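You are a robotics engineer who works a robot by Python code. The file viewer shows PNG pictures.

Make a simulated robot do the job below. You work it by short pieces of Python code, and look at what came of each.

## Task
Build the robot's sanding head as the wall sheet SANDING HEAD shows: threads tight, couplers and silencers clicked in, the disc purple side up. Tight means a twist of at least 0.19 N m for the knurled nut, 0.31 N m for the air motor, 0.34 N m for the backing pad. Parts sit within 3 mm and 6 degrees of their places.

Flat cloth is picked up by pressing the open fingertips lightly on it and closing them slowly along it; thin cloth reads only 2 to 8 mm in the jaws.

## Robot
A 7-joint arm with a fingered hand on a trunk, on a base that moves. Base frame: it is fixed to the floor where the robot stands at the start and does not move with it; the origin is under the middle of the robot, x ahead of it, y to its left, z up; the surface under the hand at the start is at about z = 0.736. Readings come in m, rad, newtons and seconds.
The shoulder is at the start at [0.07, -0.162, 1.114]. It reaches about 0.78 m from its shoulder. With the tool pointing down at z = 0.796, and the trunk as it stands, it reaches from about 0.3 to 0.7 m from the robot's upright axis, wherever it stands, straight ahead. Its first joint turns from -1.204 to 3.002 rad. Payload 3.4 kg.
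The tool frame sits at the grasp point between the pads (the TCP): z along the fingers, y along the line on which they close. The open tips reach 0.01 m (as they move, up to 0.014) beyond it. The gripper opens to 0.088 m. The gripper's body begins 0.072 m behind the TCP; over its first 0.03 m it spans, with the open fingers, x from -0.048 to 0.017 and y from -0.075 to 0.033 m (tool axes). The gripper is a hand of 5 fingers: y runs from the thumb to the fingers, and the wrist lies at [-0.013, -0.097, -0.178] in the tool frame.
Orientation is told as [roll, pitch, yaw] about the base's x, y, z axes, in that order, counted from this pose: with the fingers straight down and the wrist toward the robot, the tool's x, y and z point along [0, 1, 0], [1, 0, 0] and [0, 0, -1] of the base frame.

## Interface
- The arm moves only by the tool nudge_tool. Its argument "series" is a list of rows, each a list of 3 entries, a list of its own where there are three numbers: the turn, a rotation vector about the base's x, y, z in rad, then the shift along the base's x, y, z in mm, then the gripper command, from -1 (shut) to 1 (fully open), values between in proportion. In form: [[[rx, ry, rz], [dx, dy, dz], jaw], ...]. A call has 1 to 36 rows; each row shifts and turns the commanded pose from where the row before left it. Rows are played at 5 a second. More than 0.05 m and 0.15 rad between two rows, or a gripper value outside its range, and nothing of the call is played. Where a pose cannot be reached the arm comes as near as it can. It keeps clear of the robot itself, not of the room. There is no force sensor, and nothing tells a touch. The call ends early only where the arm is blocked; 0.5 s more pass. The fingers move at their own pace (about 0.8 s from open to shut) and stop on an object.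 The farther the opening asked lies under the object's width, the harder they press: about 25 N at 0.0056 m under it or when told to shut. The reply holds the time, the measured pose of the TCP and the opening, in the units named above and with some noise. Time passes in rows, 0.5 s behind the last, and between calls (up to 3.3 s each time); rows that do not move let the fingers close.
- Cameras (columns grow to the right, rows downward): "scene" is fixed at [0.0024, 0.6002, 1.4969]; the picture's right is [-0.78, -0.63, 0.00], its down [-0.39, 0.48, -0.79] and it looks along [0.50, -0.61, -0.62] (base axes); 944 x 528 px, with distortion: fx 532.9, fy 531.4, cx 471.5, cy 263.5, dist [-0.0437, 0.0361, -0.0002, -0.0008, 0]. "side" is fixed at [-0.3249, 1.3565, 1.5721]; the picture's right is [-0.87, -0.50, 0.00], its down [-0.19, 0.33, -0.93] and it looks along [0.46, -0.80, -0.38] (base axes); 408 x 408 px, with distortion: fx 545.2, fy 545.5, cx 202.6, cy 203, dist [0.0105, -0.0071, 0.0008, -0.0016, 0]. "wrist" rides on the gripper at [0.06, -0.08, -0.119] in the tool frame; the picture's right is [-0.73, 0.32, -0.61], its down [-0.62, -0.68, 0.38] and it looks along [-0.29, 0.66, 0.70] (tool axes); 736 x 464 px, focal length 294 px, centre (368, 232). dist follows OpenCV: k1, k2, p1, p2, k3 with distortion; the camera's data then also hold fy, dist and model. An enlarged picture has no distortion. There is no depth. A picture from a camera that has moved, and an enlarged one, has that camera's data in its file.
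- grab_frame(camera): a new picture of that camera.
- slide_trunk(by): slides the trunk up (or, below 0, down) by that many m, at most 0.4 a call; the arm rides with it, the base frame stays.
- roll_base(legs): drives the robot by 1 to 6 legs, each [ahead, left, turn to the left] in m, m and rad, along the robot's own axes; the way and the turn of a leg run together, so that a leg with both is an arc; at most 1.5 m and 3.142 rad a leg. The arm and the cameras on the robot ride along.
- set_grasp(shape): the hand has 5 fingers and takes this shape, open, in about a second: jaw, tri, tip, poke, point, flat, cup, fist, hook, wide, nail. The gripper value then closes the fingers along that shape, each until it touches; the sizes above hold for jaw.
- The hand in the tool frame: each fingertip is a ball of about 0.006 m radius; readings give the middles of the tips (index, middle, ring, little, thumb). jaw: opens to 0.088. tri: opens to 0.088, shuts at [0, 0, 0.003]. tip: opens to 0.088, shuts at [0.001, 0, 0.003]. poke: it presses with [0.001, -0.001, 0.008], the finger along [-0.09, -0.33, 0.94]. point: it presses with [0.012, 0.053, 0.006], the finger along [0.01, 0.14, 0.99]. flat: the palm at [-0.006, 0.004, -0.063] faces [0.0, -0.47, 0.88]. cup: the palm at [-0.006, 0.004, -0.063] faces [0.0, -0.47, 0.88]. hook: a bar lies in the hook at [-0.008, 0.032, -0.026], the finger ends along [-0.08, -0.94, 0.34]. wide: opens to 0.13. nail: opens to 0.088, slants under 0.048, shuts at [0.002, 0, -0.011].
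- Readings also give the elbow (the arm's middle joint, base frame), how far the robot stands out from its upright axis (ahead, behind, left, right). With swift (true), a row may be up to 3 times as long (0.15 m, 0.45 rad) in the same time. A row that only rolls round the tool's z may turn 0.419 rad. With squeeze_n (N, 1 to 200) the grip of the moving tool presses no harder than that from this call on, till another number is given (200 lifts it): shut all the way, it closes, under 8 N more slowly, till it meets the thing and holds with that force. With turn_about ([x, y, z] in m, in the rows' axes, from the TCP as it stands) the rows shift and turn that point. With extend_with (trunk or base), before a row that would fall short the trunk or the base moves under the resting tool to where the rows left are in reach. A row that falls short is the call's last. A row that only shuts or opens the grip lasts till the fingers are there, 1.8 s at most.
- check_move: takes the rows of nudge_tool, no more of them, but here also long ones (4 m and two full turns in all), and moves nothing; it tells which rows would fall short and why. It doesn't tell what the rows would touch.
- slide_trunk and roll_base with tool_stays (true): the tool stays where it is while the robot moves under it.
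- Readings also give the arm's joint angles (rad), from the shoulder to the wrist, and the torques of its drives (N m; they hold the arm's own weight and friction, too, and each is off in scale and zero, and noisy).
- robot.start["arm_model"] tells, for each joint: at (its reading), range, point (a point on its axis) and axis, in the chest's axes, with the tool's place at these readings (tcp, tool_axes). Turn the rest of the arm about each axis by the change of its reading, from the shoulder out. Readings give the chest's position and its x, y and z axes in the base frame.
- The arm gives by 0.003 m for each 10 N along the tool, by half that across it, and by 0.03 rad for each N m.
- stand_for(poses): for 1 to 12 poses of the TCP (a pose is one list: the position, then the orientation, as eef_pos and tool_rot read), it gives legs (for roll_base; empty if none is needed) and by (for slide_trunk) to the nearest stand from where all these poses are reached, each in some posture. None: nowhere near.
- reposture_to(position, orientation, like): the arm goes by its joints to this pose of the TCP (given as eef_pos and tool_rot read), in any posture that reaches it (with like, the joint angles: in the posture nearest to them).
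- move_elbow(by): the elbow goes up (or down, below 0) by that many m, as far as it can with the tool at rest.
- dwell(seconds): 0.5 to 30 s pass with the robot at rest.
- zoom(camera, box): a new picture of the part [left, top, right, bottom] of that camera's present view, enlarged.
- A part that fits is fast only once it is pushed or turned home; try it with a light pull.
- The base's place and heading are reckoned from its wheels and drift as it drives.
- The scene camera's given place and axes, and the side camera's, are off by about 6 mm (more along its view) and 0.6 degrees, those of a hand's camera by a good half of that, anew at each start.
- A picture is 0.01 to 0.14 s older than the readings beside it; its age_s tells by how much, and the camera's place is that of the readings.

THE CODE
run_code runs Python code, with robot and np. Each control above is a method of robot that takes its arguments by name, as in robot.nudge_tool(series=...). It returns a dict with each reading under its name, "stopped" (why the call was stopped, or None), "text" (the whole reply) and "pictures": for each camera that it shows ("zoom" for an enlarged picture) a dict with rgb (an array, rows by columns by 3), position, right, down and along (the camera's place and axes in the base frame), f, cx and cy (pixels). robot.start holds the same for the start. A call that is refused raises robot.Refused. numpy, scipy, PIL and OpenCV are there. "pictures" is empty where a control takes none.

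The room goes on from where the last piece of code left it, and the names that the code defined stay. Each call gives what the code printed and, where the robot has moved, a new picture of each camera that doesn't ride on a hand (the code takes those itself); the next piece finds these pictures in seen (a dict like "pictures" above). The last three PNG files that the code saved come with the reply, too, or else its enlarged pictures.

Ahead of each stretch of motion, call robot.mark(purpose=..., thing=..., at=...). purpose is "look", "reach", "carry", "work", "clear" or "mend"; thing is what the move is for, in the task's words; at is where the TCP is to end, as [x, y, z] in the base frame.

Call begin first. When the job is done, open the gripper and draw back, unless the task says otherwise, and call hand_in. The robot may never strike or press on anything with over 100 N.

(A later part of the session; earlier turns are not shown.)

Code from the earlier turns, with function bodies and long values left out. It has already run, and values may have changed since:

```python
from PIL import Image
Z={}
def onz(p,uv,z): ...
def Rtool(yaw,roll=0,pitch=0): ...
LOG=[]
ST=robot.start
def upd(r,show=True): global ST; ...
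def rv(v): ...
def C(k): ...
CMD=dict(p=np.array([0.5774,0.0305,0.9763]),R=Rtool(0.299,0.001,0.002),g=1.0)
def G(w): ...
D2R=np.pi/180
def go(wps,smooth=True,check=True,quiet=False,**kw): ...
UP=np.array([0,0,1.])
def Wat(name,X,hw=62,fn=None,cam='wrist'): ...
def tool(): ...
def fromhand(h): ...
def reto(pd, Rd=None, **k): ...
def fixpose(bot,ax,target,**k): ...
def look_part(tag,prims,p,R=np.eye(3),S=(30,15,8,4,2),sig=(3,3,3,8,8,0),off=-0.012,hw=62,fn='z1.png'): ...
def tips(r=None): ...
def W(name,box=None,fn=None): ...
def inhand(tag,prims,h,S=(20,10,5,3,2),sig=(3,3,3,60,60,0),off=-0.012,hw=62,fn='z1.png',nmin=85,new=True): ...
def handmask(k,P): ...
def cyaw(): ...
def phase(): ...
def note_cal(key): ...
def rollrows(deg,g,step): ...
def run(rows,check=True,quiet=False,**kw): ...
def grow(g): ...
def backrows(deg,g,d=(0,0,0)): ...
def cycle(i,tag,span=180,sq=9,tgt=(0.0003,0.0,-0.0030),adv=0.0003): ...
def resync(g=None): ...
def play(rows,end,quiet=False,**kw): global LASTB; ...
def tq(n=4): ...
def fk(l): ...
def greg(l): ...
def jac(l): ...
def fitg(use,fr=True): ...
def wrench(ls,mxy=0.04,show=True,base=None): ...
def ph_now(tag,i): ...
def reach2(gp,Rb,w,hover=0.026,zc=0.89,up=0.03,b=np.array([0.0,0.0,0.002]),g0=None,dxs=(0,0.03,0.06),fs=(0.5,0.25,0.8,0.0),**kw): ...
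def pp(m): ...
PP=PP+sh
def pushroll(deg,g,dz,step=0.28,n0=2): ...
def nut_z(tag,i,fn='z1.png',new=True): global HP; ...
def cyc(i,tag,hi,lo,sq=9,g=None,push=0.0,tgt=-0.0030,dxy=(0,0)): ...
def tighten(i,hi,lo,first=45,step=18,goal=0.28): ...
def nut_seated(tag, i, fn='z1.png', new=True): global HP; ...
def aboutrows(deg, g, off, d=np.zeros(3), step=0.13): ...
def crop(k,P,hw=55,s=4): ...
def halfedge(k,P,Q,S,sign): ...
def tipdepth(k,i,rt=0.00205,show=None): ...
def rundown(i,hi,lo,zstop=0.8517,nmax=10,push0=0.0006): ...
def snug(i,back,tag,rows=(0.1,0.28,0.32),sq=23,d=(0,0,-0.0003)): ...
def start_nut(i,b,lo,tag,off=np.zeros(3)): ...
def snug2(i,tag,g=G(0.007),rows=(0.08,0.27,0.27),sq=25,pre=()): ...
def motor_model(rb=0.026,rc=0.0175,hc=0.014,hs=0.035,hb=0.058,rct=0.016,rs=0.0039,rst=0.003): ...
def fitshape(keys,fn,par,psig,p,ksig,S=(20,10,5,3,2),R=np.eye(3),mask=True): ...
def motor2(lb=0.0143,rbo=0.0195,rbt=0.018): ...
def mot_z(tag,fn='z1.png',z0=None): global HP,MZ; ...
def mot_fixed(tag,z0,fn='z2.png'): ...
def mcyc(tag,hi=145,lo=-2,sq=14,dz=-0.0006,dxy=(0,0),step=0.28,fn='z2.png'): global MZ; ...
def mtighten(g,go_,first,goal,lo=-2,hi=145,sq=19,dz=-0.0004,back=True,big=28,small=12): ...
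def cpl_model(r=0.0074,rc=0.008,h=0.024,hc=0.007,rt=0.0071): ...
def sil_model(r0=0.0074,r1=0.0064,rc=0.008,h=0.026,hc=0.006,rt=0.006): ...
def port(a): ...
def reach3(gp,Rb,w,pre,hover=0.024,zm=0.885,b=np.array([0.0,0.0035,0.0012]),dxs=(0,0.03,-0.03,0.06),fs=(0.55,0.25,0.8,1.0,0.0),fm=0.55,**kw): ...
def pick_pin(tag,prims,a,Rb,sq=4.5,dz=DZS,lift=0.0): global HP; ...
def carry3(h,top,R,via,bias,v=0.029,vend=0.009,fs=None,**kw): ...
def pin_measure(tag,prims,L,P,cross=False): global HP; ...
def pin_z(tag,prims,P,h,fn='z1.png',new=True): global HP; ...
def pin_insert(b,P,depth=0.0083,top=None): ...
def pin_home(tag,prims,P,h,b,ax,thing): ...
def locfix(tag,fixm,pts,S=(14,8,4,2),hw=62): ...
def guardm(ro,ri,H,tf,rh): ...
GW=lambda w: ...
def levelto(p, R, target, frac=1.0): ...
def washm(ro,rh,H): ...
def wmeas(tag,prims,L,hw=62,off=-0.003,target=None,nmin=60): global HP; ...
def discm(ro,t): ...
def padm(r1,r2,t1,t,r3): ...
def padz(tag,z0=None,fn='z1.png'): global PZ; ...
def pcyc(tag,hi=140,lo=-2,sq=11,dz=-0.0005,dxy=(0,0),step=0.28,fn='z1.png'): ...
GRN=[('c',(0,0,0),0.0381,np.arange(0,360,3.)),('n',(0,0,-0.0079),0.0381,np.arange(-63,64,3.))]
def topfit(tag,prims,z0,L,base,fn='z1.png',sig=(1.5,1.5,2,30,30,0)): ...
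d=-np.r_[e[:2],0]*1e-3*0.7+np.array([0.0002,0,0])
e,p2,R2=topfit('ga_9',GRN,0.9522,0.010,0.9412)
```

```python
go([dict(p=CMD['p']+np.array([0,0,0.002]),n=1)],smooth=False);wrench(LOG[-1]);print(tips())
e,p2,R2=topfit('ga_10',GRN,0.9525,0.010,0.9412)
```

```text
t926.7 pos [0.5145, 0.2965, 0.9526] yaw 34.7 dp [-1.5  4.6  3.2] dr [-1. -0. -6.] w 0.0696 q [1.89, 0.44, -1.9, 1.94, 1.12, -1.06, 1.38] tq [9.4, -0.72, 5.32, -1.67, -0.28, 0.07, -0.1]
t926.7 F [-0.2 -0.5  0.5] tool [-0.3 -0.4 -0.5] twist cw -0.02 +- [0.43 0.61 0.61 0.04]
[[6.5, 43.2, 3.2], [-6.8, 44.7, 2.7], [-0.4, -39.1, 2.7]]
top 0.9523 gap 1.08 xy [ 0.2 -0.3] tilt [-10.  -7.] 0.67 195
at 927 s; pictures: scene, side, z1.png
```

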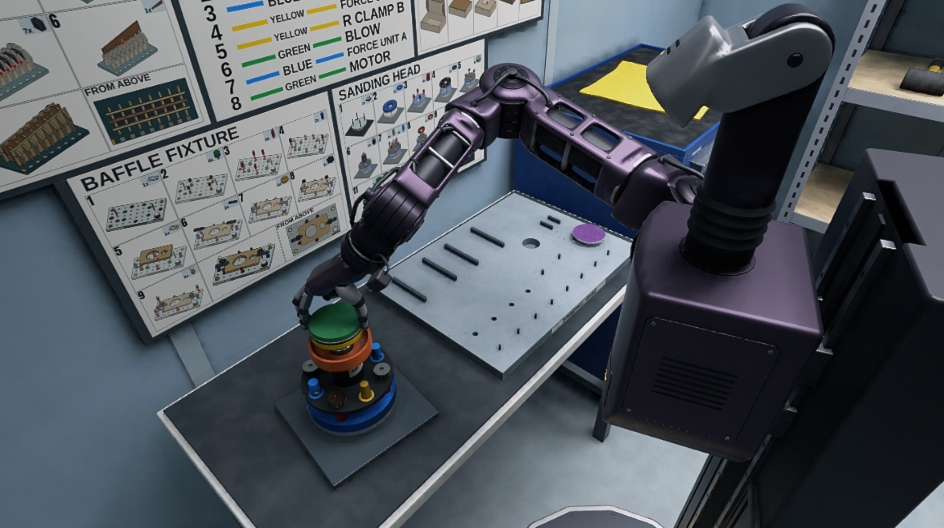

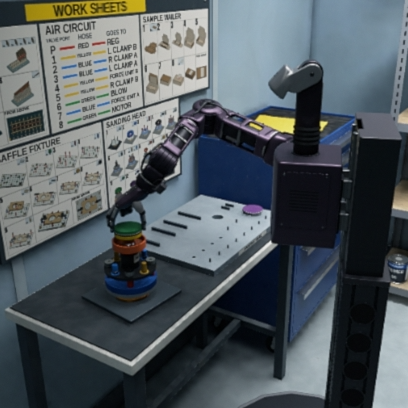

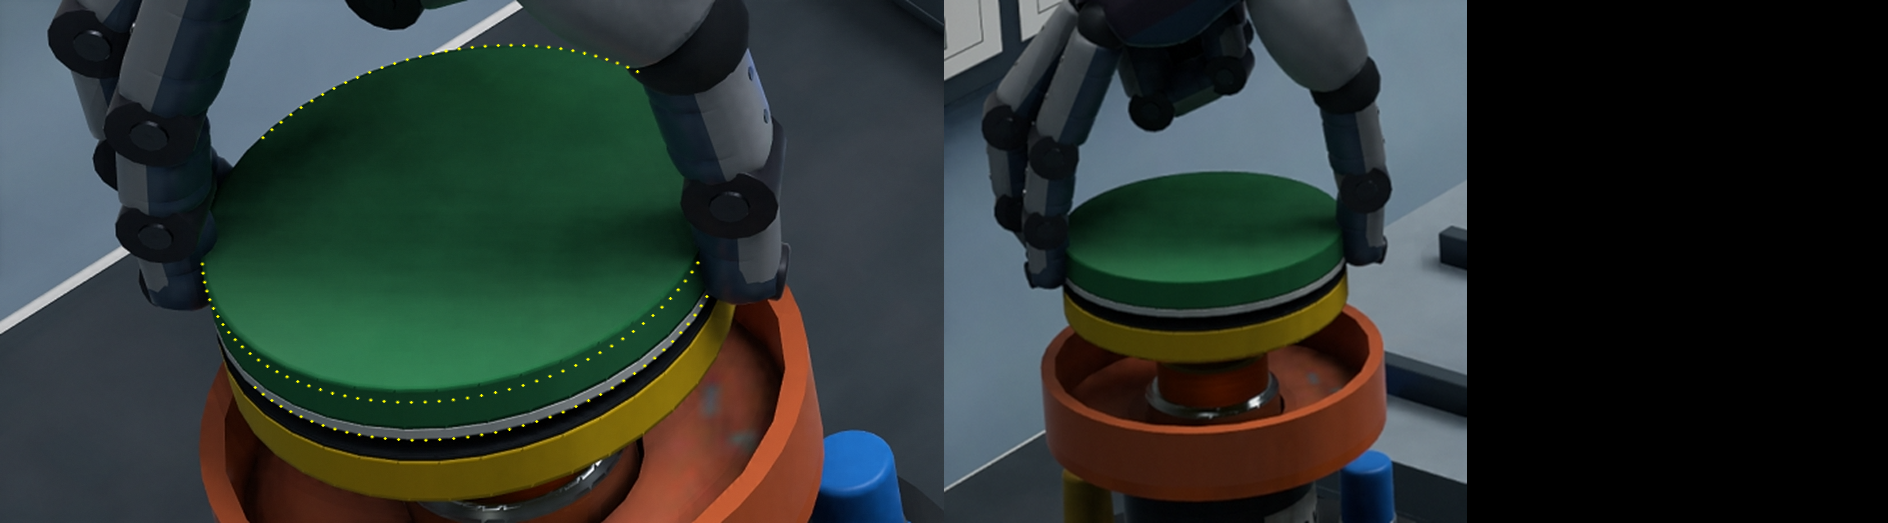

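```python
robot.mark(purpose='carry',thing='green pad',at=[float(v) for v in np.r_[PP[:2],0.951]])
go([dict(p=CMD['p']+np.array([-0.0002,-0.0002,-0.0038]),n=1)],smooth=False);wrench(LOG[-1])
e,p2,R2=topfit('ga_11',GRN,0.9512,0.010,0.9412)
for l in LOG:
    if l['eef_pos'][1]<-0.2: print(round(l['clock']),l['eef_pos'],round(l['tool_rot'][2]/D2R),l['elbow'],l['robot x, y, heading'],np.round(l['joint angles'],2).tolist())
c=C('dsc_s');print('rest',np.round(onz(c,np.array([216,338.]),0.755),4),np.round(onz(c,np.array([416,427.]),0.755),4),np.round(onz(c,np.array([432,418.]),0.755),4))
```

```text
t927.2 pos [0.5134, 0.2952, 0.9505] yaw 34.7 dp [-2.4  3.5  4.9] dr [ 1. -4. -6.] w 0.0692 q [1.88, 0.44, -1.9, 1.94, 1.1, -1.06, 1.39] tq [7.87, 0.36, 3.92, -1.0, -0.07, -0.01, -0.09]
t927.2 F [ 0.  -0.1 -3.5] tool [-0.2 -0.1  3.5] twist cw 0.01 +- [0.43 0.62 0.61 0.04]
top 0.9513 gap 0.07 xy [-0.2 -0.4] tilt [-4. -1.] 0.91 255
57 [0.5444, -0.3245, 0.8023] 0 [0.2453, -0.3004, 1.145] [0.036, 0.1275, 0.299] [0.41, 1.74, -1.15, 1.48, 1.96, -0.22, -0.13]
59 [0.5453, -0.3171, 0.7744] 0 [0.2541, -0.2969, 1.1277] [0.036, 0.1275, 0.299] [0.31, 1.68, -1.1, 1.46, 1.74, -0.17, 0.09]
60 [0.5453, -0.317, 0.7744] 0 [0.2541, -0.2969, 1.1277] [0.036, 0.1275, 0.299] [0.31, 1.68, -1.1, 1.46, 1.74, -0.17, 0.09]
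61 [0.5458, -0.3162, 0.7846] 0 [0.2486, -0.2974, 1.1374] [0.036, 0.1275, 0.299] [0.32, 1.71, -1.09, 1.49, 1.75, -0.19, 0.09]
72 [0.5485, -0.3144, 0.8009] 0 [0.236, -0.3052, 1.128] [0.036, 0.1275, 0.299] [0.77, 1.72, -1.41, 1.52, 1.65, -0.31, 0.13]
73 [0.5452, -0.3164, 0.7737] 0 [0.2421, -0.3047, 1.1171] [0.036, 0.1275, 0.299] [0.74, 1.68, -1.46, 1.47, 1.69, -0.23, 0.09]
74 [0.5453, -0.3167, 0.7742] 0 [0.2416, -0.3035, 1.1183] [0.036, 0.1275, 0.299] [0.74, 1.68, -1.46, 1.47, 1.68, -0.23, 0.09]
74 [0.5463, -0.3165, 0.7772] 0 [0.2432, -0.301, 1.1188] [0.036, 0.1275, 0.299] [0.74, 1.68, -1.45, 1.47, 1.68, -0.24, 0.09]
75 [0.5463, -0.3166, 0.777] 0 [0.2432, -0.301, 1.1188] [0.036, 0.1275, 0.299] [0.74, 1.68, -1.45, 1.47, 1.68, -0.24, 0.09]
76 [0.5463, -0.3166, 0.777] 0 [0.2432, -0.301, 1.1188] [0.036, 0.1275, 0.299] [0.74, 1.68, -1.45, 1.47, 1.68, -0.24, 0.09]
77 [0.5454, -0.3154, 0.7902] 0 [0.2397, -0.3067, 1.1232] [0.036, 0.1275, 0.299] [0.75, 1.71, -1.43, 1.5, 1.66, -0.27, 0.12]
78 [0.5446, -0.3162, 0.8058] 0 [0.2307, -0.3048, 1.132] [0.036, 0.1275, 0.299] [0.76, 1.74, -1.4, 1.52, 1.67, -0.31, 0.11]
79 [0.5449, -0.3159, 0.8419] 0 [0.2182, -0.3096, 1.1487] [0.036, 0.1275, 0.299] [0.79, 1.81, -1.33, 1.58, 1.68, -0.4, 0.11]
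81 [0.5647, -0.2671, 0.8873] 0 [0.2193, -0.3076, 1.1494] [0.036, 0.1275, 0.299] [0.89, 1.79, -1.21, 1.72, 1.41, -0.63, 0.4]
99 [0.567, -0.3937, 0.8039] -8 [0.2532, -0.3, 1.1073] [0.036, 0.1275, 0.299] [0.9, 1.63, -1.51, 1.14, 2.1, -0.41, -0.3]
100 [0.5663, -0.3948, 0.7719] -8 [0.2671, -0.2942, 1.0922] [0.036, 0.1275, 0.299] [0.86, 1.56, -1.56, 1.05, 2.28, -0.35, -0.46]
101 [0.5662, -0.3951, 0.7723] -8 [0.2671, -0.2942, 1.0922] [0.036, 0.1275, 0.299] [0.86, 1.56, -1.56, 1.05, 2.27, -0.35, -0.45]
102 [0.567, -0.3944, 0.7845] -8 [0.2616, -0.2929, 1.0951] [0.036, 0.1275, 0.299] [0.88, 1.59, -1.54, 1.09, 2.18, -0.37, -0.38]
123 [0.3627, -0.3562, 0.8027] -20 [0.0752, -0.3019, 1.1595] [0.036, 0.1275, 0.299] [1.25, 2.22, -2.02, 1.94, 0.74, -0.31, 1.02]
124 [0.3637, -0.3584, 0.773] -20 [0.0762, -0.3094, 1.1304] [0.036, 0.1275, 0.299] [1.38, 2.2, -2.15, 1.88, 0.66, -0.31, 1.04]
126 [0.3634, -0.3582, 0.7733] -20 [0.0762, -0.3094, 1.1304] [0.036, 0.1275, 0.299] [1.38, 2.2, -2.15, 1.89, 0.66, -0.31, 1.04]
127 [0.3631, -0.3576, 0.7851] -20 [0.0759, -0.3058, 1.1412] [0.036, 0.1275, 0.299] [1.32, 2.21, -2.09, 1.91, 0.69, -0.31, 1.03]
144 [0.3977, -0.2793, 0.8017] 51 [0.1249, -0.3158, 1.1107] [0.036, 0.1275, 0.299] [1.5, 2.05, -2.03, 1.68, 2.31, -0.81, -1.44]
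146 [0.3966, -0.2804, 0.7756] 51 [0.1319, -0.3147, 1.1013] [0.036, 0.1275, 0.299] [1.55, 2.02, -2.14, 1.64, 2.33, -0.75, -1.49]
146 [0.3962, -0.277, 0.774] 51 [0.1297, -0.3152, 1.1005] [0.036, 0.1275, 0.299] [1.55, 2.01, -2.15, 1.64, 2.33, -0.74, -1.49]
147 [0.3965, -0.2765, 0.7741] 51 [0.1297, -0.3152, 1.1005] [0.036, 0.1275, 0.299] [1.55, 2.01, -2.15, 1.64, 2.33, -0.74, -1.49]
148 [0.3945, -0.2781, 0.79] 51 [0.1264, -0.3162, 1.1097] [0.036, 0.1275, 0.299] [1.5, 2.04, -2.06, 1.68, 2.3, -0.77, -1.44]
502 [0.6899, -0.2589, 0.7949] -8 [0.3583, -0.2372, 1.0962] [0.036, 0.1275, 0.299] [1.46, 1.22, -2.05, 1.03, 1.6, -0.44, 0.38]
503 [0.6886, -0.2586, 0.7692] -8 [0.3654, -0.2274, 1.0846] [0.036, 0.1275, 0.299] [1.4, 1.17, -2.08, 0.97, 1.68, -0.36, 0.34]
504 [0.6885, -0.2589, 0.7693] -8 [0.3654, -0.2274, 1.0846] [0.036, 0.1275, 0.299] [1.4, 1.17, -2.08, 0.97, 1.68, -0.36, 0.34]
505 [0.6872, -0.2571, 0.7796] -8 [0.36, -0.2346, 1.0912] [0.036, 0.1275, 0.299] [1.44, 1.2, -2.09, 1.01, 1.62, -0.38, 0.39]
621 [0.5413, -0.2682, 0.8322] 20 [0.2023, -0.3104, 1.0904] [0.036, 0.1275, 0.299] [1.89, 1.81, -2.17, 1.59, 1.71, -0.66, -0.36]
623 [0.5435, -0.2649, 0.8042] 20 [0.2177, -0.3093, 1.0956] [0.036, 0.1275, 0.299] [1.8, 1.74, -2.24, 1.55, 1.8, -0.51, -0.42]
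625 [0.5407, -0.2654, 0.8043] 20 [0.218, -0.3075, 1.0956] [0.036, 0.1275, 0.299] [1.8, 1.75, -2.24, 1.55, 1.8, -0.52, -0.42]
626 [0.5433, -0.2655, 0.8364] 20 [0.2039, -0.3143, 1.0953] [0.036, 0.1275, 0.299] [1.8, 1.8, -2.1, 1.61, 1.72, -0.64, -0.35]
628 [0.5413, -0.2546, 0.8862] 28 [0.1983, -0.3148, 1.0909] [0.036, 0.1275, 0.299] [1.83, 1.82, -1.91, 1.63, 1.78, -0.89, -0.47]
770 [0.6489, -0.3422, 0.8009] -22 [0.3199, -0.2652, 1.0957] [0.036, 0.1275, 0.299] [1.58, 1.37, -2.16, 1.06, 1.48, -0.48, 0.59]
770 [0.6485, -0.342, 0.8009] -22 [0.3232, -0.2655, 1.0961] [0.036, 0.1275, 0.299] [1.58, 1.37, -2.16, 1.06, 1.48, -0.48, 0.59]
772 [0.6477, -0.3414, 0.7663] -22 [0.3339, -0.256, 1.0832] [0.036, 0.1275, 0.299] [1.45, 1.31, -2.16, 0.98, 1.58, -0.36, 0.57]
773 [0.6475, -0.3422, 0.7692] -22 [0.3339, -0.256, 1.0832] [0.036, 0.1275, 0.299] [1.44, 1.31, -2.16, 0.97, 1.59, -0.37, 0.56]
774 [0.6487, -0.342, 0.7964] -22 [0.3228, -0.2628, 1.0962] [0.036, 0.1275, 0.299] [1.54, 1.36, -2.13, 1.05, 1.49, -0.47, 0.59]
790 [0.6138, -0.2421, 0.7929] -5 [0.2869, -0.2844, 1.1003] [0.036, 0.1275, 0.299] [1.58, 1.49, -2.1, 1.51, 1.11, -0.5, 0.76]
791 [0.6136, -0.242, 0.7932] -5 [0.2869, -0.2844, 1.1003] [0.036, 0.1275, 0.299] [1.58, 1.49, -2.1, 1.51, 1.1, -0.5, 0.76]
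797 [0.6164, -0.2415, 0.7684] -5 [0.3026, -0.2786, 1.0931] [0.036, 0.1275, 0.299] [1.51, 1.44, -2.12, 1.44, 1.06, -0.41, 0.85]
798 [0.6172, -0.2409, 0.7681] -5 [0.3026, -0.2791, 1.095] [0.0359, 0.1276, 0.299] [1.5, 1.43, -2.12, 1.43, 1.08, -0.41, 0.84]
799 [0.6193, -0.2431, 0.7669] -5 [0.3055, -0.2775, 1.0922] [0.036, 0.1275, 0.299] [1.5, 1.43, -2.12, 1.43, 1.07, -0.4, 0.84]
800 [0.6219, -0.2394, 0.7679] -9 [0.3119, -0.2756, 1.0933] [0.0359, 0.1275, 0.299] [1.49, 1.42, -2.1, 1.45, 0.98, -0.46, 0.98]
800 [0.6199, -0.2374, 0.7671] -9 [0.3082, -0.2746, 1.0941] [0.036, 0.1275, 0.299] [1.49, 1.42, -2.1, 1.46, 0.97, -0.46, 1.0]
802 [0.62, -0.2376, 0.7672] -9 [0.3092, -0.2754, 1.0935] [0.036, 0.1275, 0.299] [1.49, 1.42, -2.1, 1.46, 0.97, -0.46, 1.0]
803 [0.6207, -0.2389, 0.7818] -9 [0.3017, -0.2777, 1.0954] [0.036, 0.1275, 0.299] [1.52, 1.45, -2.08, 1.49, 1.01, -0.51, 0.93]
rest [ 0.4735 -0.3422  0.755 ] [ 0.4382 -0.3406  0.755 ] [ 0.4375 -0.3441  0.755 ]
at 927 s; pictures: scene, side, z1.png
```

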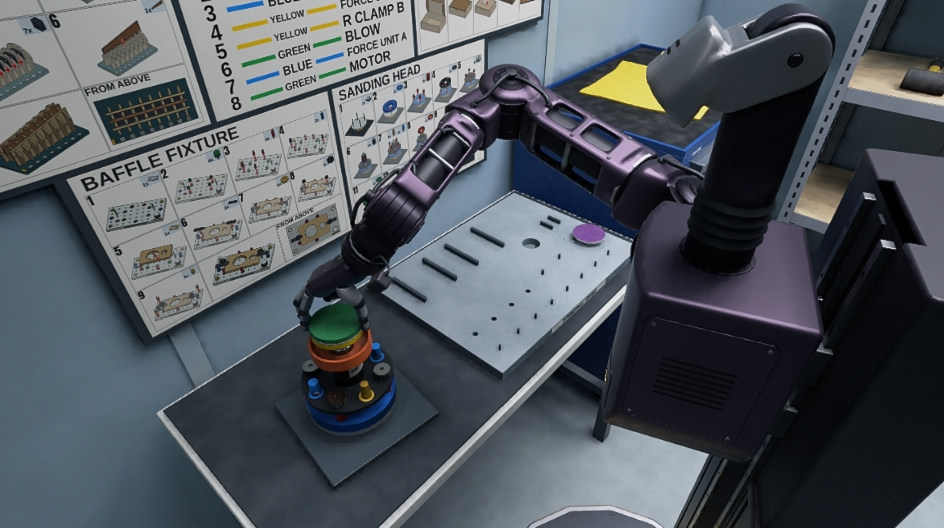

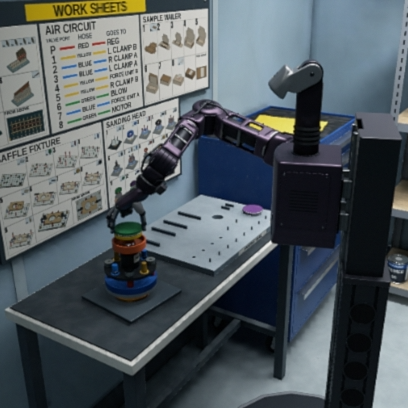

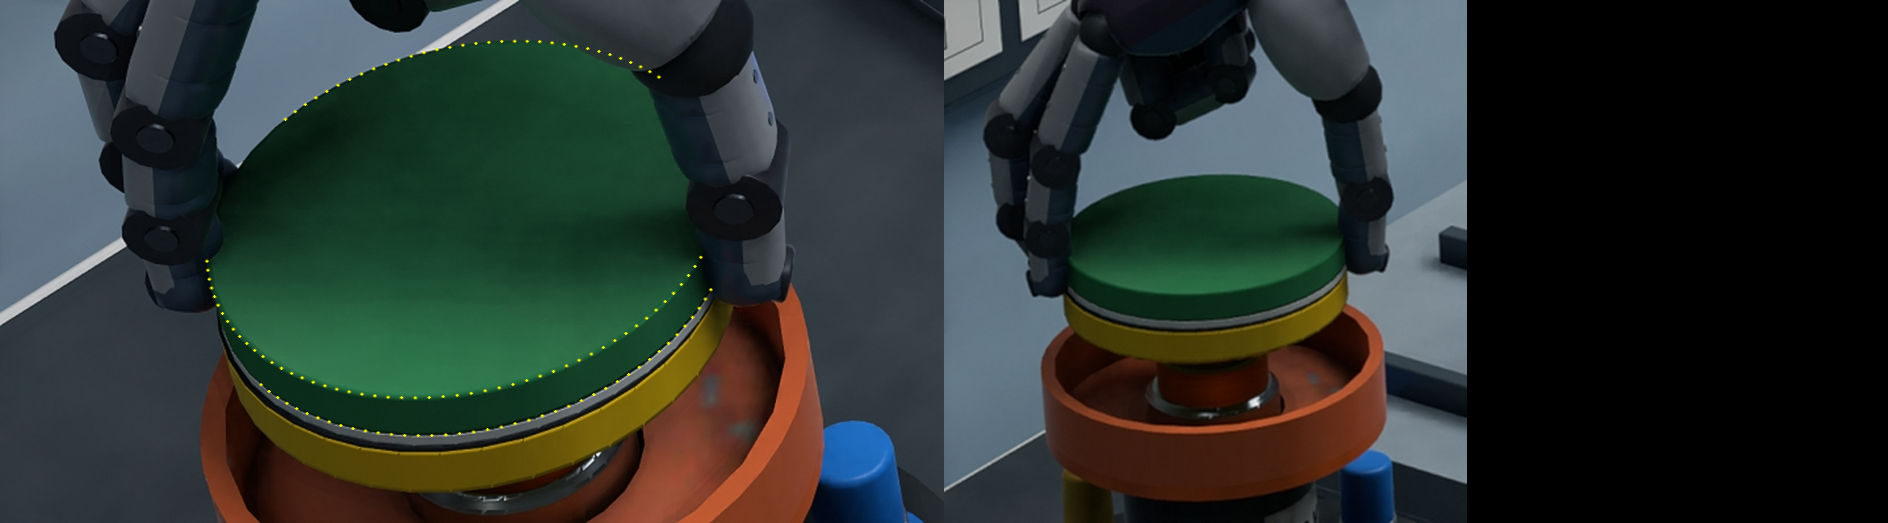

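```python
DSC=[('c',(0,0,0),0.03785,np.arange(0,360,3.)),('n',(0,0,-0.0054),0.0379,np.arange(-63,64,3.))]
DA=np.array([0.4472,-0.3687,0.7708]);Rb=Rtool(-8*D2R)
p0=CMD['p'].copy();y=CMD['R'][:,1]
robot.mark(purpose='clear',thing='green pad',at=[float(v) for v in p0+[0,0,0.03]])
go([dict(g=G(0.087),n=1),dict(p=p0+0.028*UP+0.002*y,R=Rtool(35*D2R),n=2)],smooth=False,squeeze_n=9)
e,p2,R2=topfit('ga_12',GRN,0.9512,0.010,0.9412,fn='z3.png')
assert np.hypot(*e[:2])<1.6
robot.mark(purpose='reach',thing='purple disc',at=[float(v) for v in DA])
reach3(DA+0.0012*UP,Rb,0.087,[dict(p=p0+[0.0,-0.04,0.033]),dict(p=p0+[0.0,-0.115,0.022],yaw=30)],hover=0.02,zm=0.88,fm=0.5,b=np.array([-0.0012,0.004,0.002]))
W('da_w',None,'z2.png')
a,bR=look_part('da_h',DSC,DA,off=-0.003,hw=110,sig=(3,3,3,5,5,0))
tp,tR=tool();print('disc in tool',np.round(tR.T@(a-tp)*1000,1),tips())
```

```text
t929.0 pos [0.5155, 0.2965, 0.975] yaw 34.7 dp [-2.   3.7  1.4] dr [ 8. -4. -6.] w 0.0855 q [1.93, 0.44, -1.87, 1.92, 1.18, -1.1, 1.34] tq [9.33, -0.56, 5.42, -1.39, -0.34, 0.03, -0.04]
top 0.9514 gap 0.18 xy [-0.1 -0.5] tilt [-4. -1.] 0.91 325
path (0, 0.55) 20 rows
t933.9 pos [0.4455, -0.367, 0.7916] yaw -8.0 dp [-2.9  5.7  1.6] dr [ 0. -6.  1.] w 0.0855 q [1.87, 2.14, -2.16, 1.65, 1.35, -0.61, 0.04] tq [-0.33, -6.13, 5.33, 0.47, -0.05, 0.53, -0.03]
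part [ 0.4466 -0.367   0.7703] [-0.6   1.74 -0.45 -0.59 -0.8   0.  ] 0.97 110 [0.21 0.11 0.39 3.57 4.17 0.  ]
disc in tool [ 0.   1.4 21.6] [[8.6, 49.7, 2.2], [-6.9, 49.8, 3.2], [0.2, -49.9, 1.1]]
at 934 s; pictures: scene, side, z3.png, z2.png, z1.png
```

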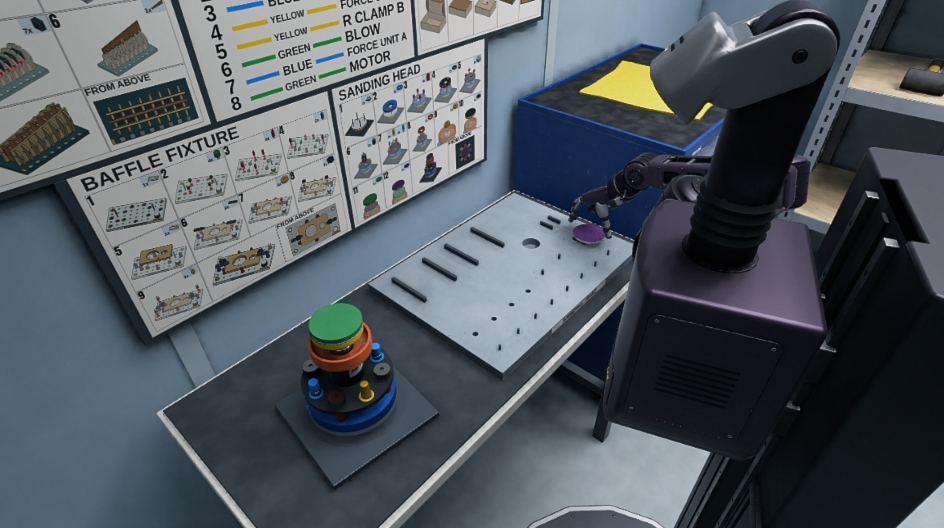

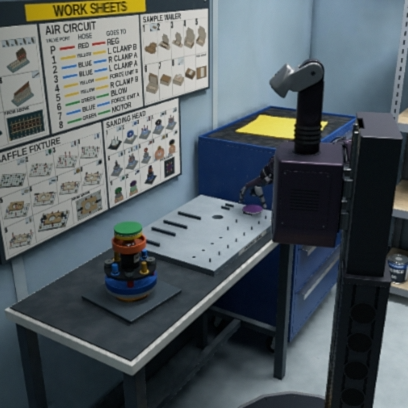

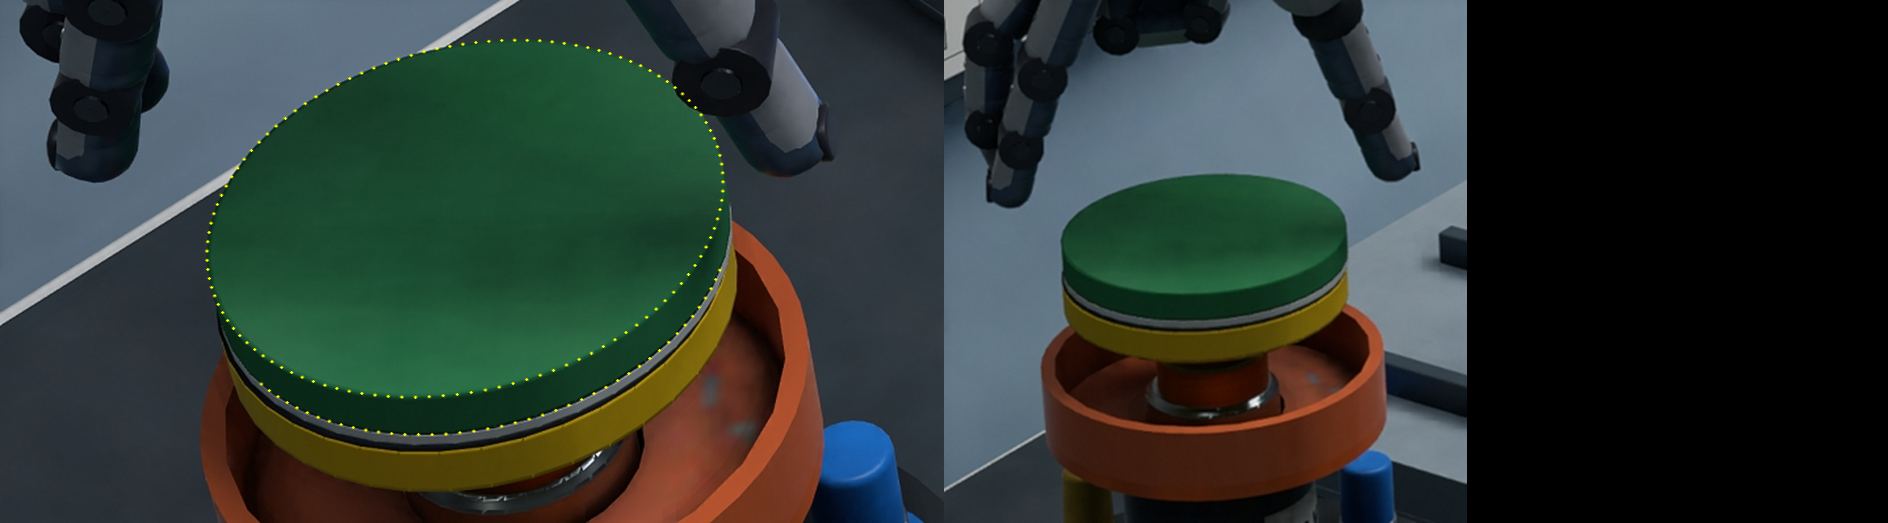

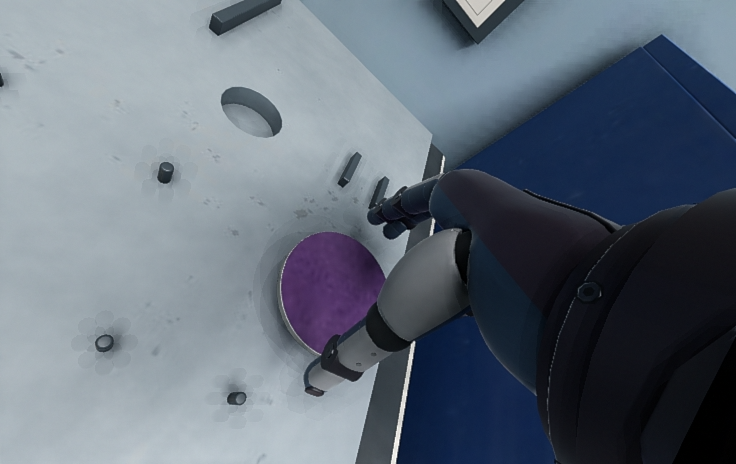

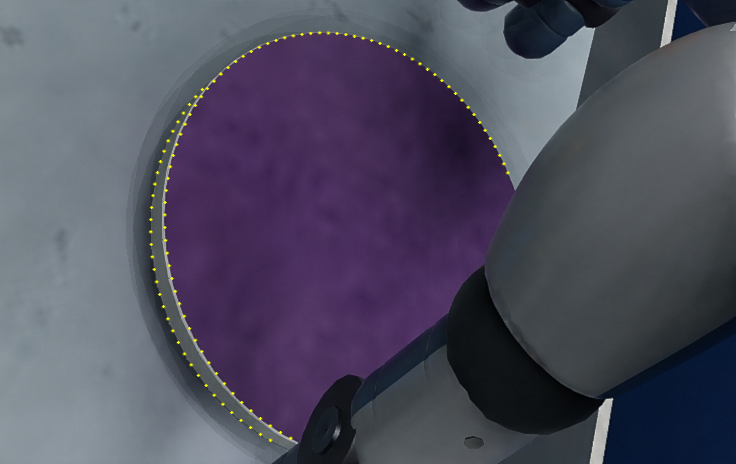

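```python
pin_=onz(C('da_w'),np.array([236,398.]),0.765);print('pin',np.round(pin_,4),'to thumb',np.round(np.linalg.norm((pin_-(a-0.05*Rb[:,1]))[:2]),3))
robot.mark(purpose='reach',thing='purple disc',at=[float(v) for v in a+0.001*UP])
pk=a+0.0002*UP-0.0005*Rb[:,1]-0.0002*Rb[:,0]
go([reto(pk,Rb,v=0.011)]);wrench(LOG[-1]);print(tips())
HP=inhand('da_0',DSC,(Rb.T@(a-pk),Rb.T),sig=(3,3,3,5,5,0),nmin=50,off=-0.003,hw=125)
```

```text
pin [ 0.3797 -0.3364  0.765 ] to thumb 0.029
t934.9 pos [0.4467, -0.3673, 0.7707] yaw -8.4 dp [-2.7  5.7  2.1] dr [-3. -6. -3.] w 0.0855 q [1.9, 2.11, -2.25, 1.6, 1.33, -0.55, 0.06] tq [-0.41, -5.4, 5.36, 0.53, -0.06, 0.55, -0.04]
t934.9 F [ 0.5 -0.1 -0.2] tool [-0.   0.5  0.2] twist cw 0.03 +- [0.94 0.43 1.04 0.05]
[[8.6, 49.7, 2.2], [-6.9, 49.8, 3.2], [0.2, -49.9, 1.1]]
in hand [ 0.7 -0.3  0.2] axis [1. 0.] world [ 0.448  -0.3677  0.7697] [-0.  2.] 94 104
at 935 s; pictures: scene, side, z1.png
```

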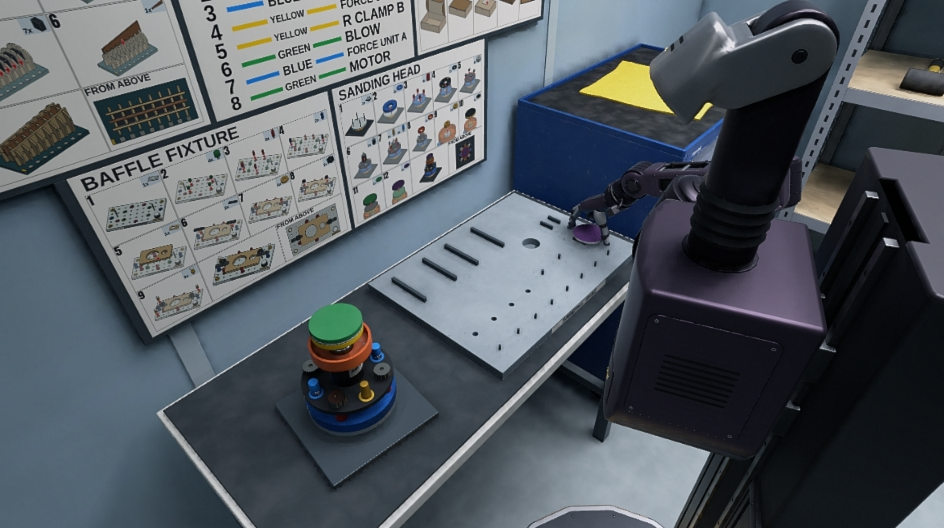

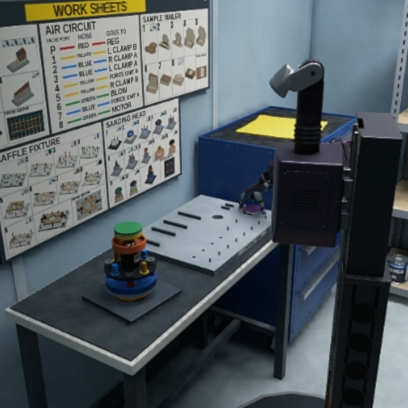

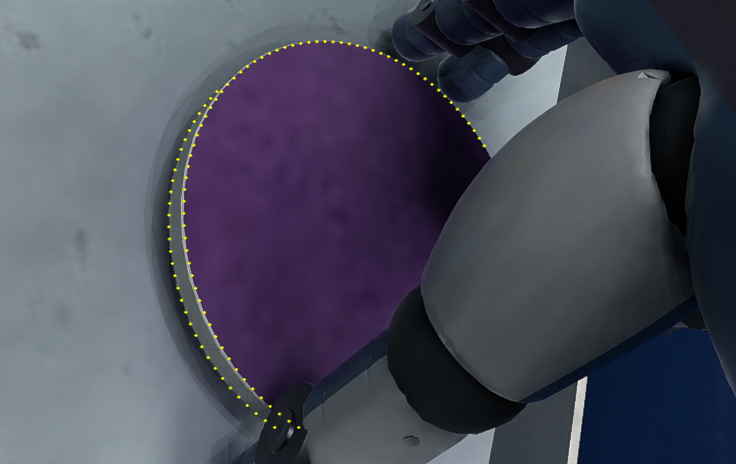

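```python
go([dict(g=G(0.063),n=1)],smooth=False,squeeze_n=6);wrench(LOG[-1]);print(tips())
HP=inhand('da_1',DSC,HP,sig=(3,3,3,20,20,0),nmin=50,off=-0.003,hw=125,fn='z2.png')
if abs(HP[0][0])<0.0025 and 0.064<ST['width']<0.078:
    robot.mark(purpose='carry',thing='purple disc',at=[float(v) for v in np.r_[PP[:2],0.958]])
    go([dict(p=CMD['p']+0.014*UP,v=0.007)]);wrench(LOG[-1]);print(tips())
    HP=inhand('da_2',DSC,HP,nmin=50,off=-0.003,hw=125)
Wat('da_e',fromhand(HP)[0]-0.002*UP,20,'z3.png',cam='side');
```

```text
t935.7 pos [0.4467, -0.3673, 0.7712] yaw -8.4 dp [-2.7  5.7  2.6] dr [-3. -6. -3.] w 0.0748 q [1.9, 2.11, -2.25, 1.6, 1.33, -0.55, 0.06] tq [-0.72, -5.68, 5.24, 0.27, 0.04, 0.5, -0.1]
t935.7 F [-0.1  0.1  0. ] tool [ 0.1 -0.2 -0. ] twist cw -0.04 +- [0.94 0.43 1.04 0.05]
[[8.0, 41.9, 4.1], [-6.3, 41.3, 4.5], [0.4, -42.3, 3.0]]
in hand [1.1 0.5 0.2] axis [ 3. 12.] world [ 0.4488 -0.3674  0.7702] [-12.   2.] 84 88
t936.7 pos [0.4469, -0.3691, 0.785] yaw -8.3 dp [-2.5  3.9  2.4] dr [ 1. -2. -2.] w 0.0742 q [1.88, 2.12, -2.18, 1.62, 1.36, -0.6, 0.04] tq [-0.72, -6.47, 5.37, -0.01, 0.07, 0.5, -0.11]
t936.7 F [ 0.2 -0.1 -0.3] tool [-0.1  0.2  0.3] twist cw -0.04 +- [0.89 0.41 0.95 0.04]
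[[6.6, 42.6, 3.9], [-8.8, 41.0, 4.1], [0.4, -42.3, 3.0]]
in hand [1.  1.  0.3] axis [-44.  20.] world [ 0.45   -0.3675  0.7862] [-13.  41.] 77 87
at 937 s; pictures: scene, side, z2.png, z1.png, z3.png
```

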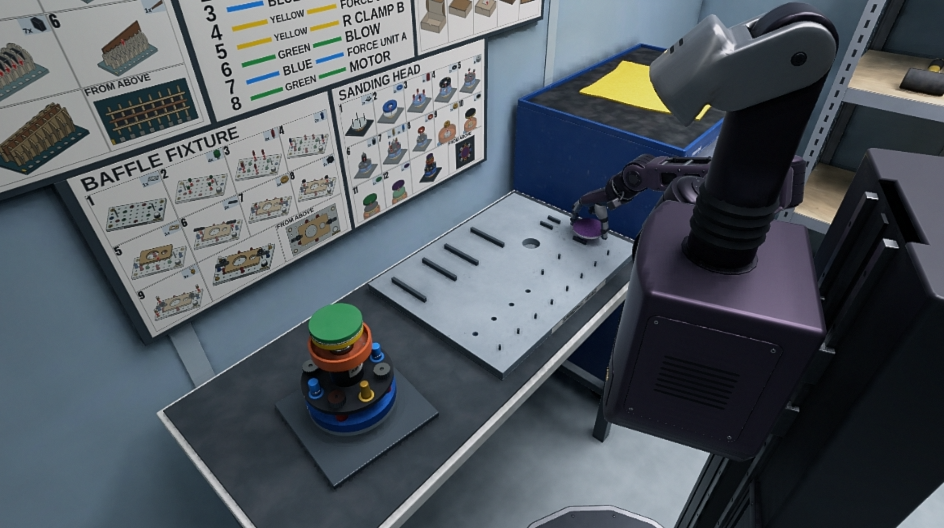

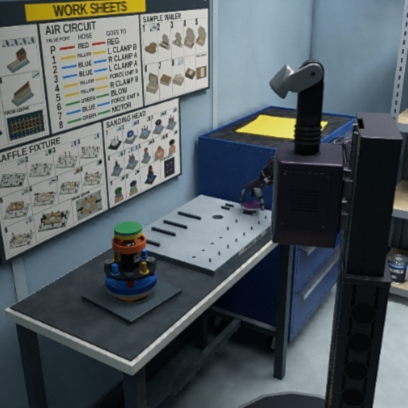

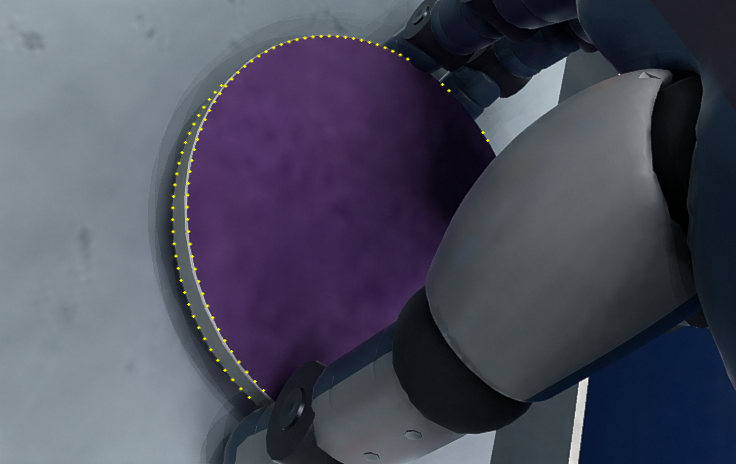

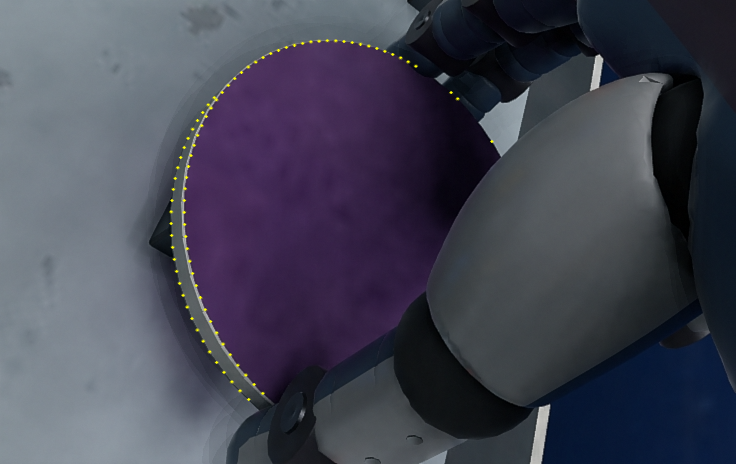

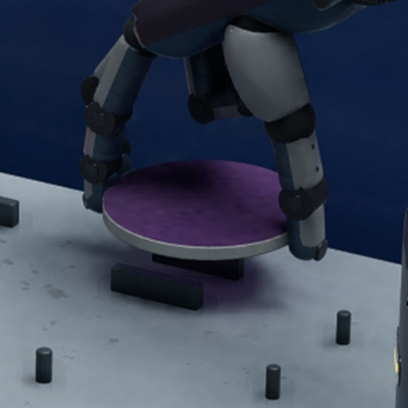

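```python
for i in range(2):
    upd(robot.dwell(seconds=0.8),False);HP=inhand('da_3%d'%i,DSC,HP,nmin=50,off=-0.003,hw=125,fn=None);print(tips())
im=np.abs(Z['da_31']['rgb'].astype(int)-Z['da_2']['rgb'].astype(int)).clip(0,60)*4
Image.fromarray(im.astype(np.uint8)).save('z1.png')
```

```text
in hand [1.1 1.  0.4] axis [-52.  20.] world [ 0.45   -0.3672  0.7861] [-11.  50.] 78 85
[[7.8, 41.8, 4.0], [-7.2, 40.5, 4.3], [0.4, -42.3, 3.0]]
in hand [1.1 1.  0.4] axis [-53.  20.] world [ 0.45   -0.3674  0.786 ] [-11.  51.] 78 85
[[7.8, 41.8, 4.0], [-7.2, 40.5, 4.3], [0.4, -42.3, 3.0]]
at 938 s; pictures: scene, side, z1.png
```

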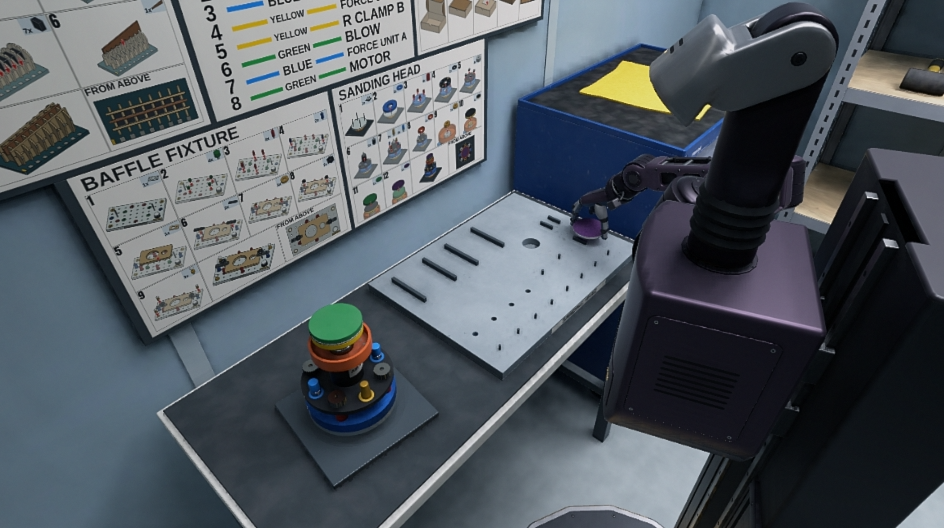

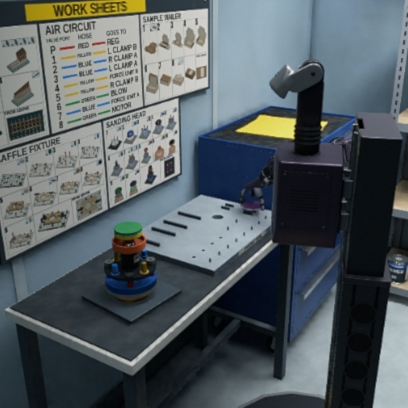

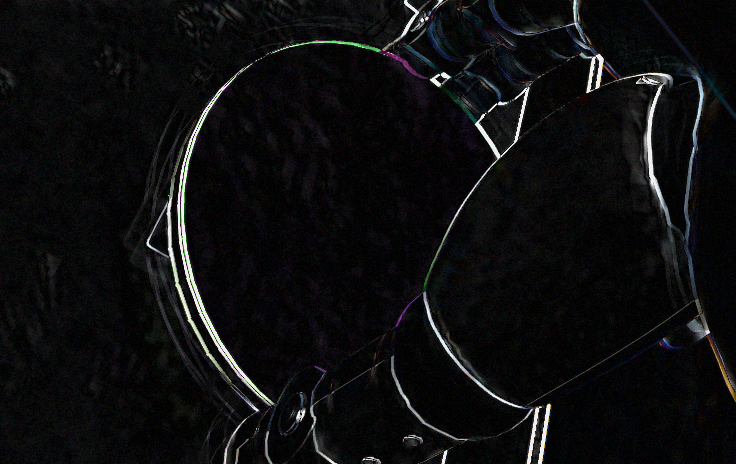

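```python
GTOP=np.r_[PP[:2],0.9513]
Rg=Rtool(35*D2R);ax=(Rg@HP[1])[:,2];Rg=rv(np.cross(ax,UP)*0.8)@Rg
carry3(HP,GTOP+0.0150*UP,Rg,[CMD['p']+[0.002,0.008,0.028],[0.50,-0.02,0.90],[0.514,0.205,0.984]],np.array([0.0008,0.005,0.003]))
print(tips());wrench(LOG[-1])
p,R,b,b2=wmeas('da_4',DSC,0.0055,hw=125,nmin=50,target=GTOP)
```

```text
path 1.0 33
t945.9 pos [0.5155, 0.2949, 0.9662] yaw 34.9 dp [-1.8  4.   2.6] dr [ 3. -5. -2.] w 0.0736 q [1.88, 0.47, -1.84, 1.92, 1.17, -1.09, 1.32] tq [9.5, 0.59, 5.43, -1.29, -0.33, 0.12, -0.06]
[[7.8, 41.8, 4.0], [-7.2, 40.5, 4.3], [0.4, -42.3, 3.0]]
t945.9 F [-0.2 -0.4  0.7] tool [-0.2 -0.4 -0.7] twist cw 0.02 +- [0.42 0.61 0.58 0.04]
in hand [ 2.1  0.8 -0.9] axis [-106.   13.] world [0.5155 0.2978 0.9667] [-39.  47.] 77 86
cam fix [ 0.7 -0.6  0.3  0.2 -0.4  5.8] 0.7 603 [0.35 0.27 0.12 1.92 2.8  0.73]
wrist: bottom off [-1.8 -0.5 10.2] [-40.  46.]
fixed: bottom off [-2.4  0.4 10.4] [-53.  51.] 0.83 247
at 946 s; pictures: scene, side, z1.png
```

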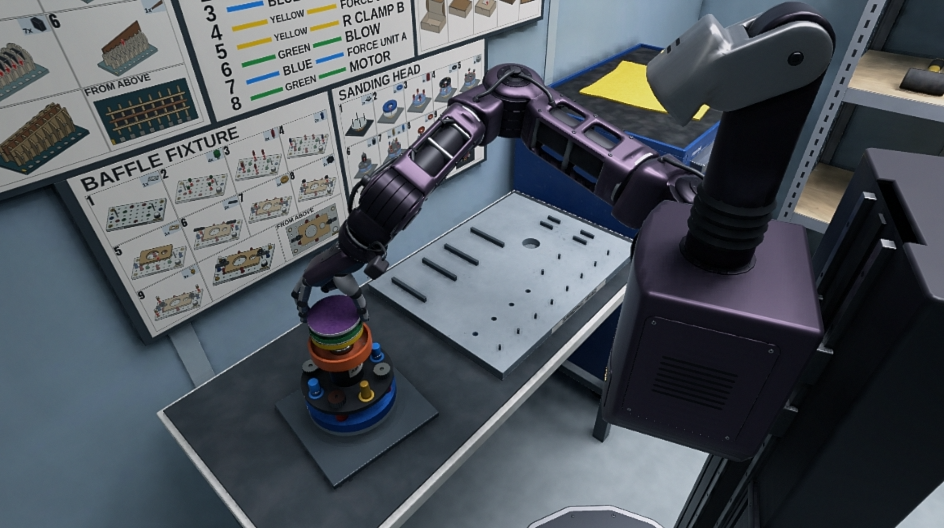

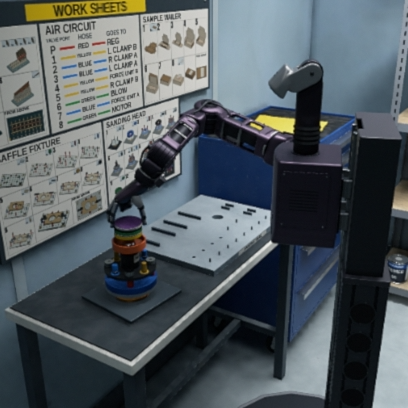

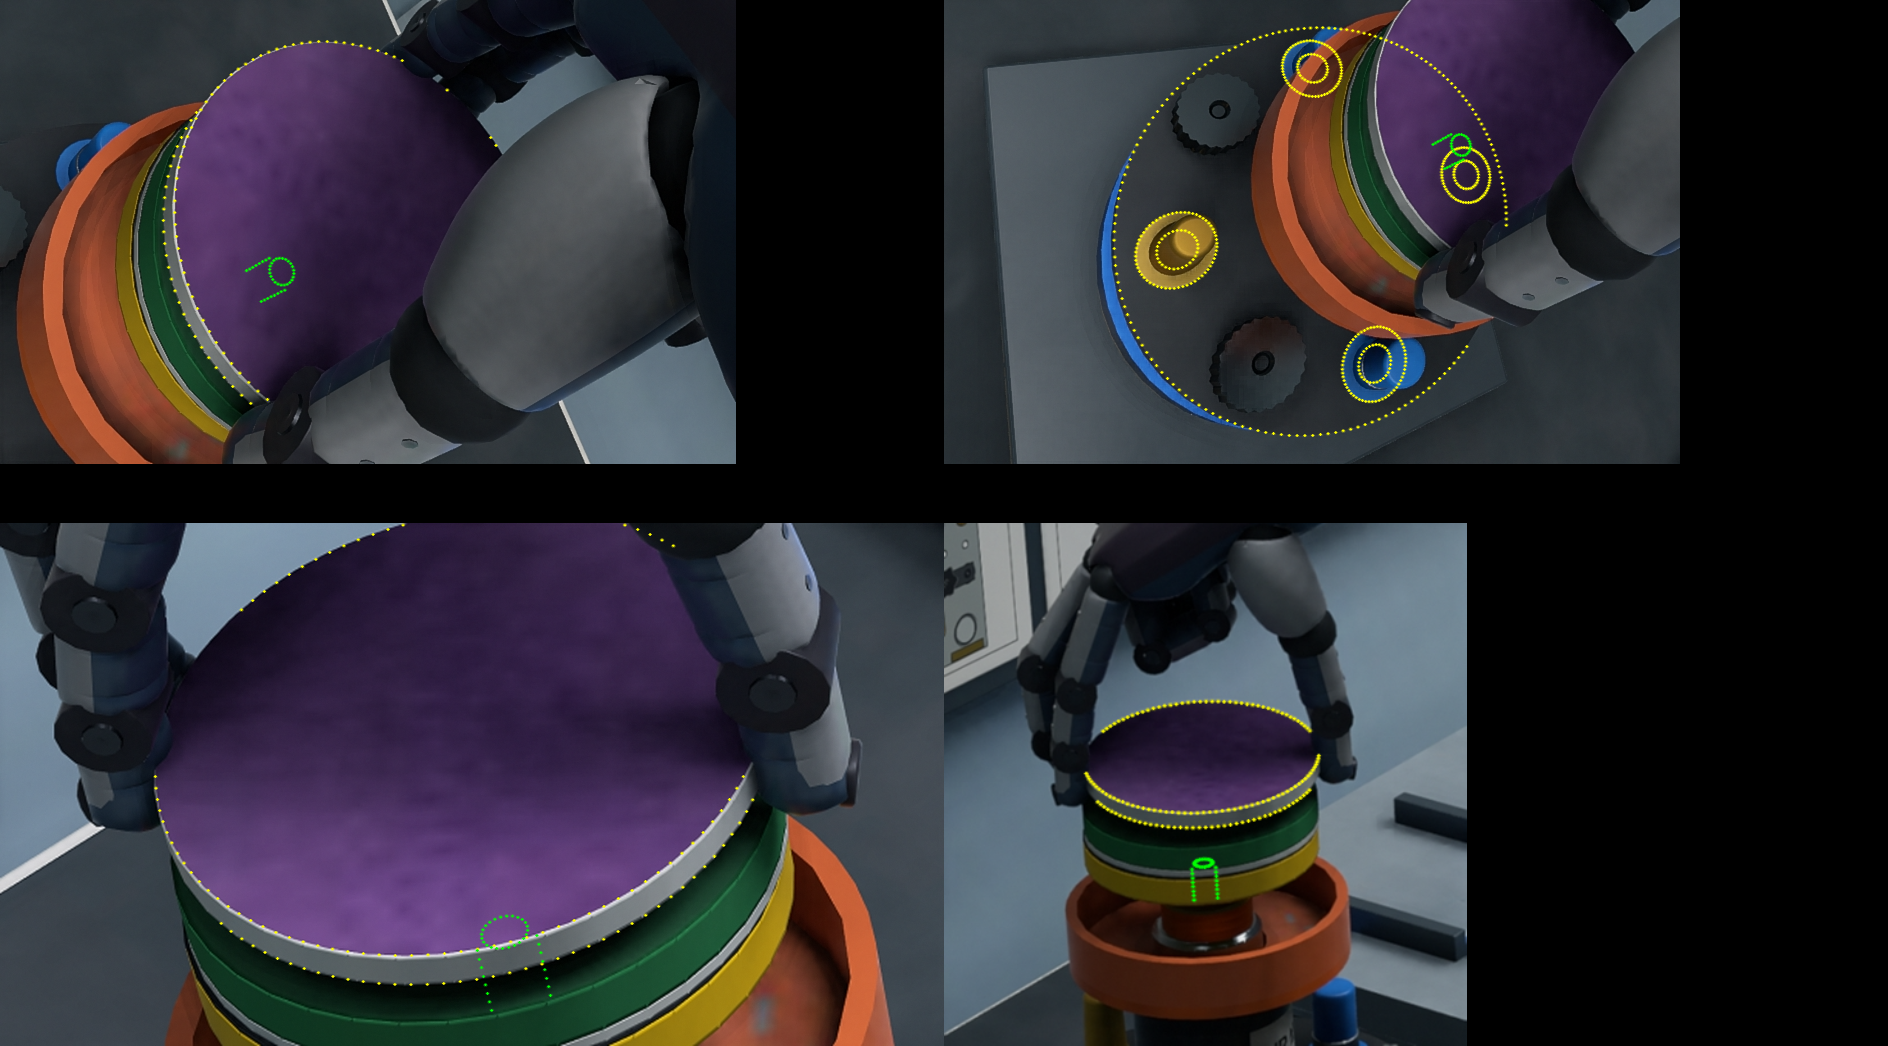

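```python
f=fixpose(GTOP+np.array([-0.0018,-0.00045,0.0103]),[-0.047,0.049,1],GTOP+np.array([0,-0.0002,0.0075]))
go([dict(p=f['p'],R=f['R'],n=2),dict(p=f['p']-0.0042*UP,n=1)],smooth=False);wrench(LOG[-1])
e,p2,R2=topfit('da_5',DSC,0.9601,0.0055,0.9513)
```

```text
t947.0 pos [0.5169, 0.2955, 0.9598] yaw 35.1 dp [-2.3  4.4  3.5] dr [-1. -5. -1.] w 0.0736 q [1.84, 0.49, -1.82, 1.91, 1.18, -1.04, 1.3] tq [8.72, 0.31, 4.85, -0.7, -0.11, 0.27, -0.09]
t947.0 F [-0.7  0.3 -1.6] tool [ 0.4 -0.4  1.7] twist cw -0.02 +- [0.41 0.64 0.59 0.04]
top 0.9606 gap 3.84 xy [0.7 0.4] tilt [-9. 14.] 0.87 264
at 947 s; pictures: scene, side, z1.png
```

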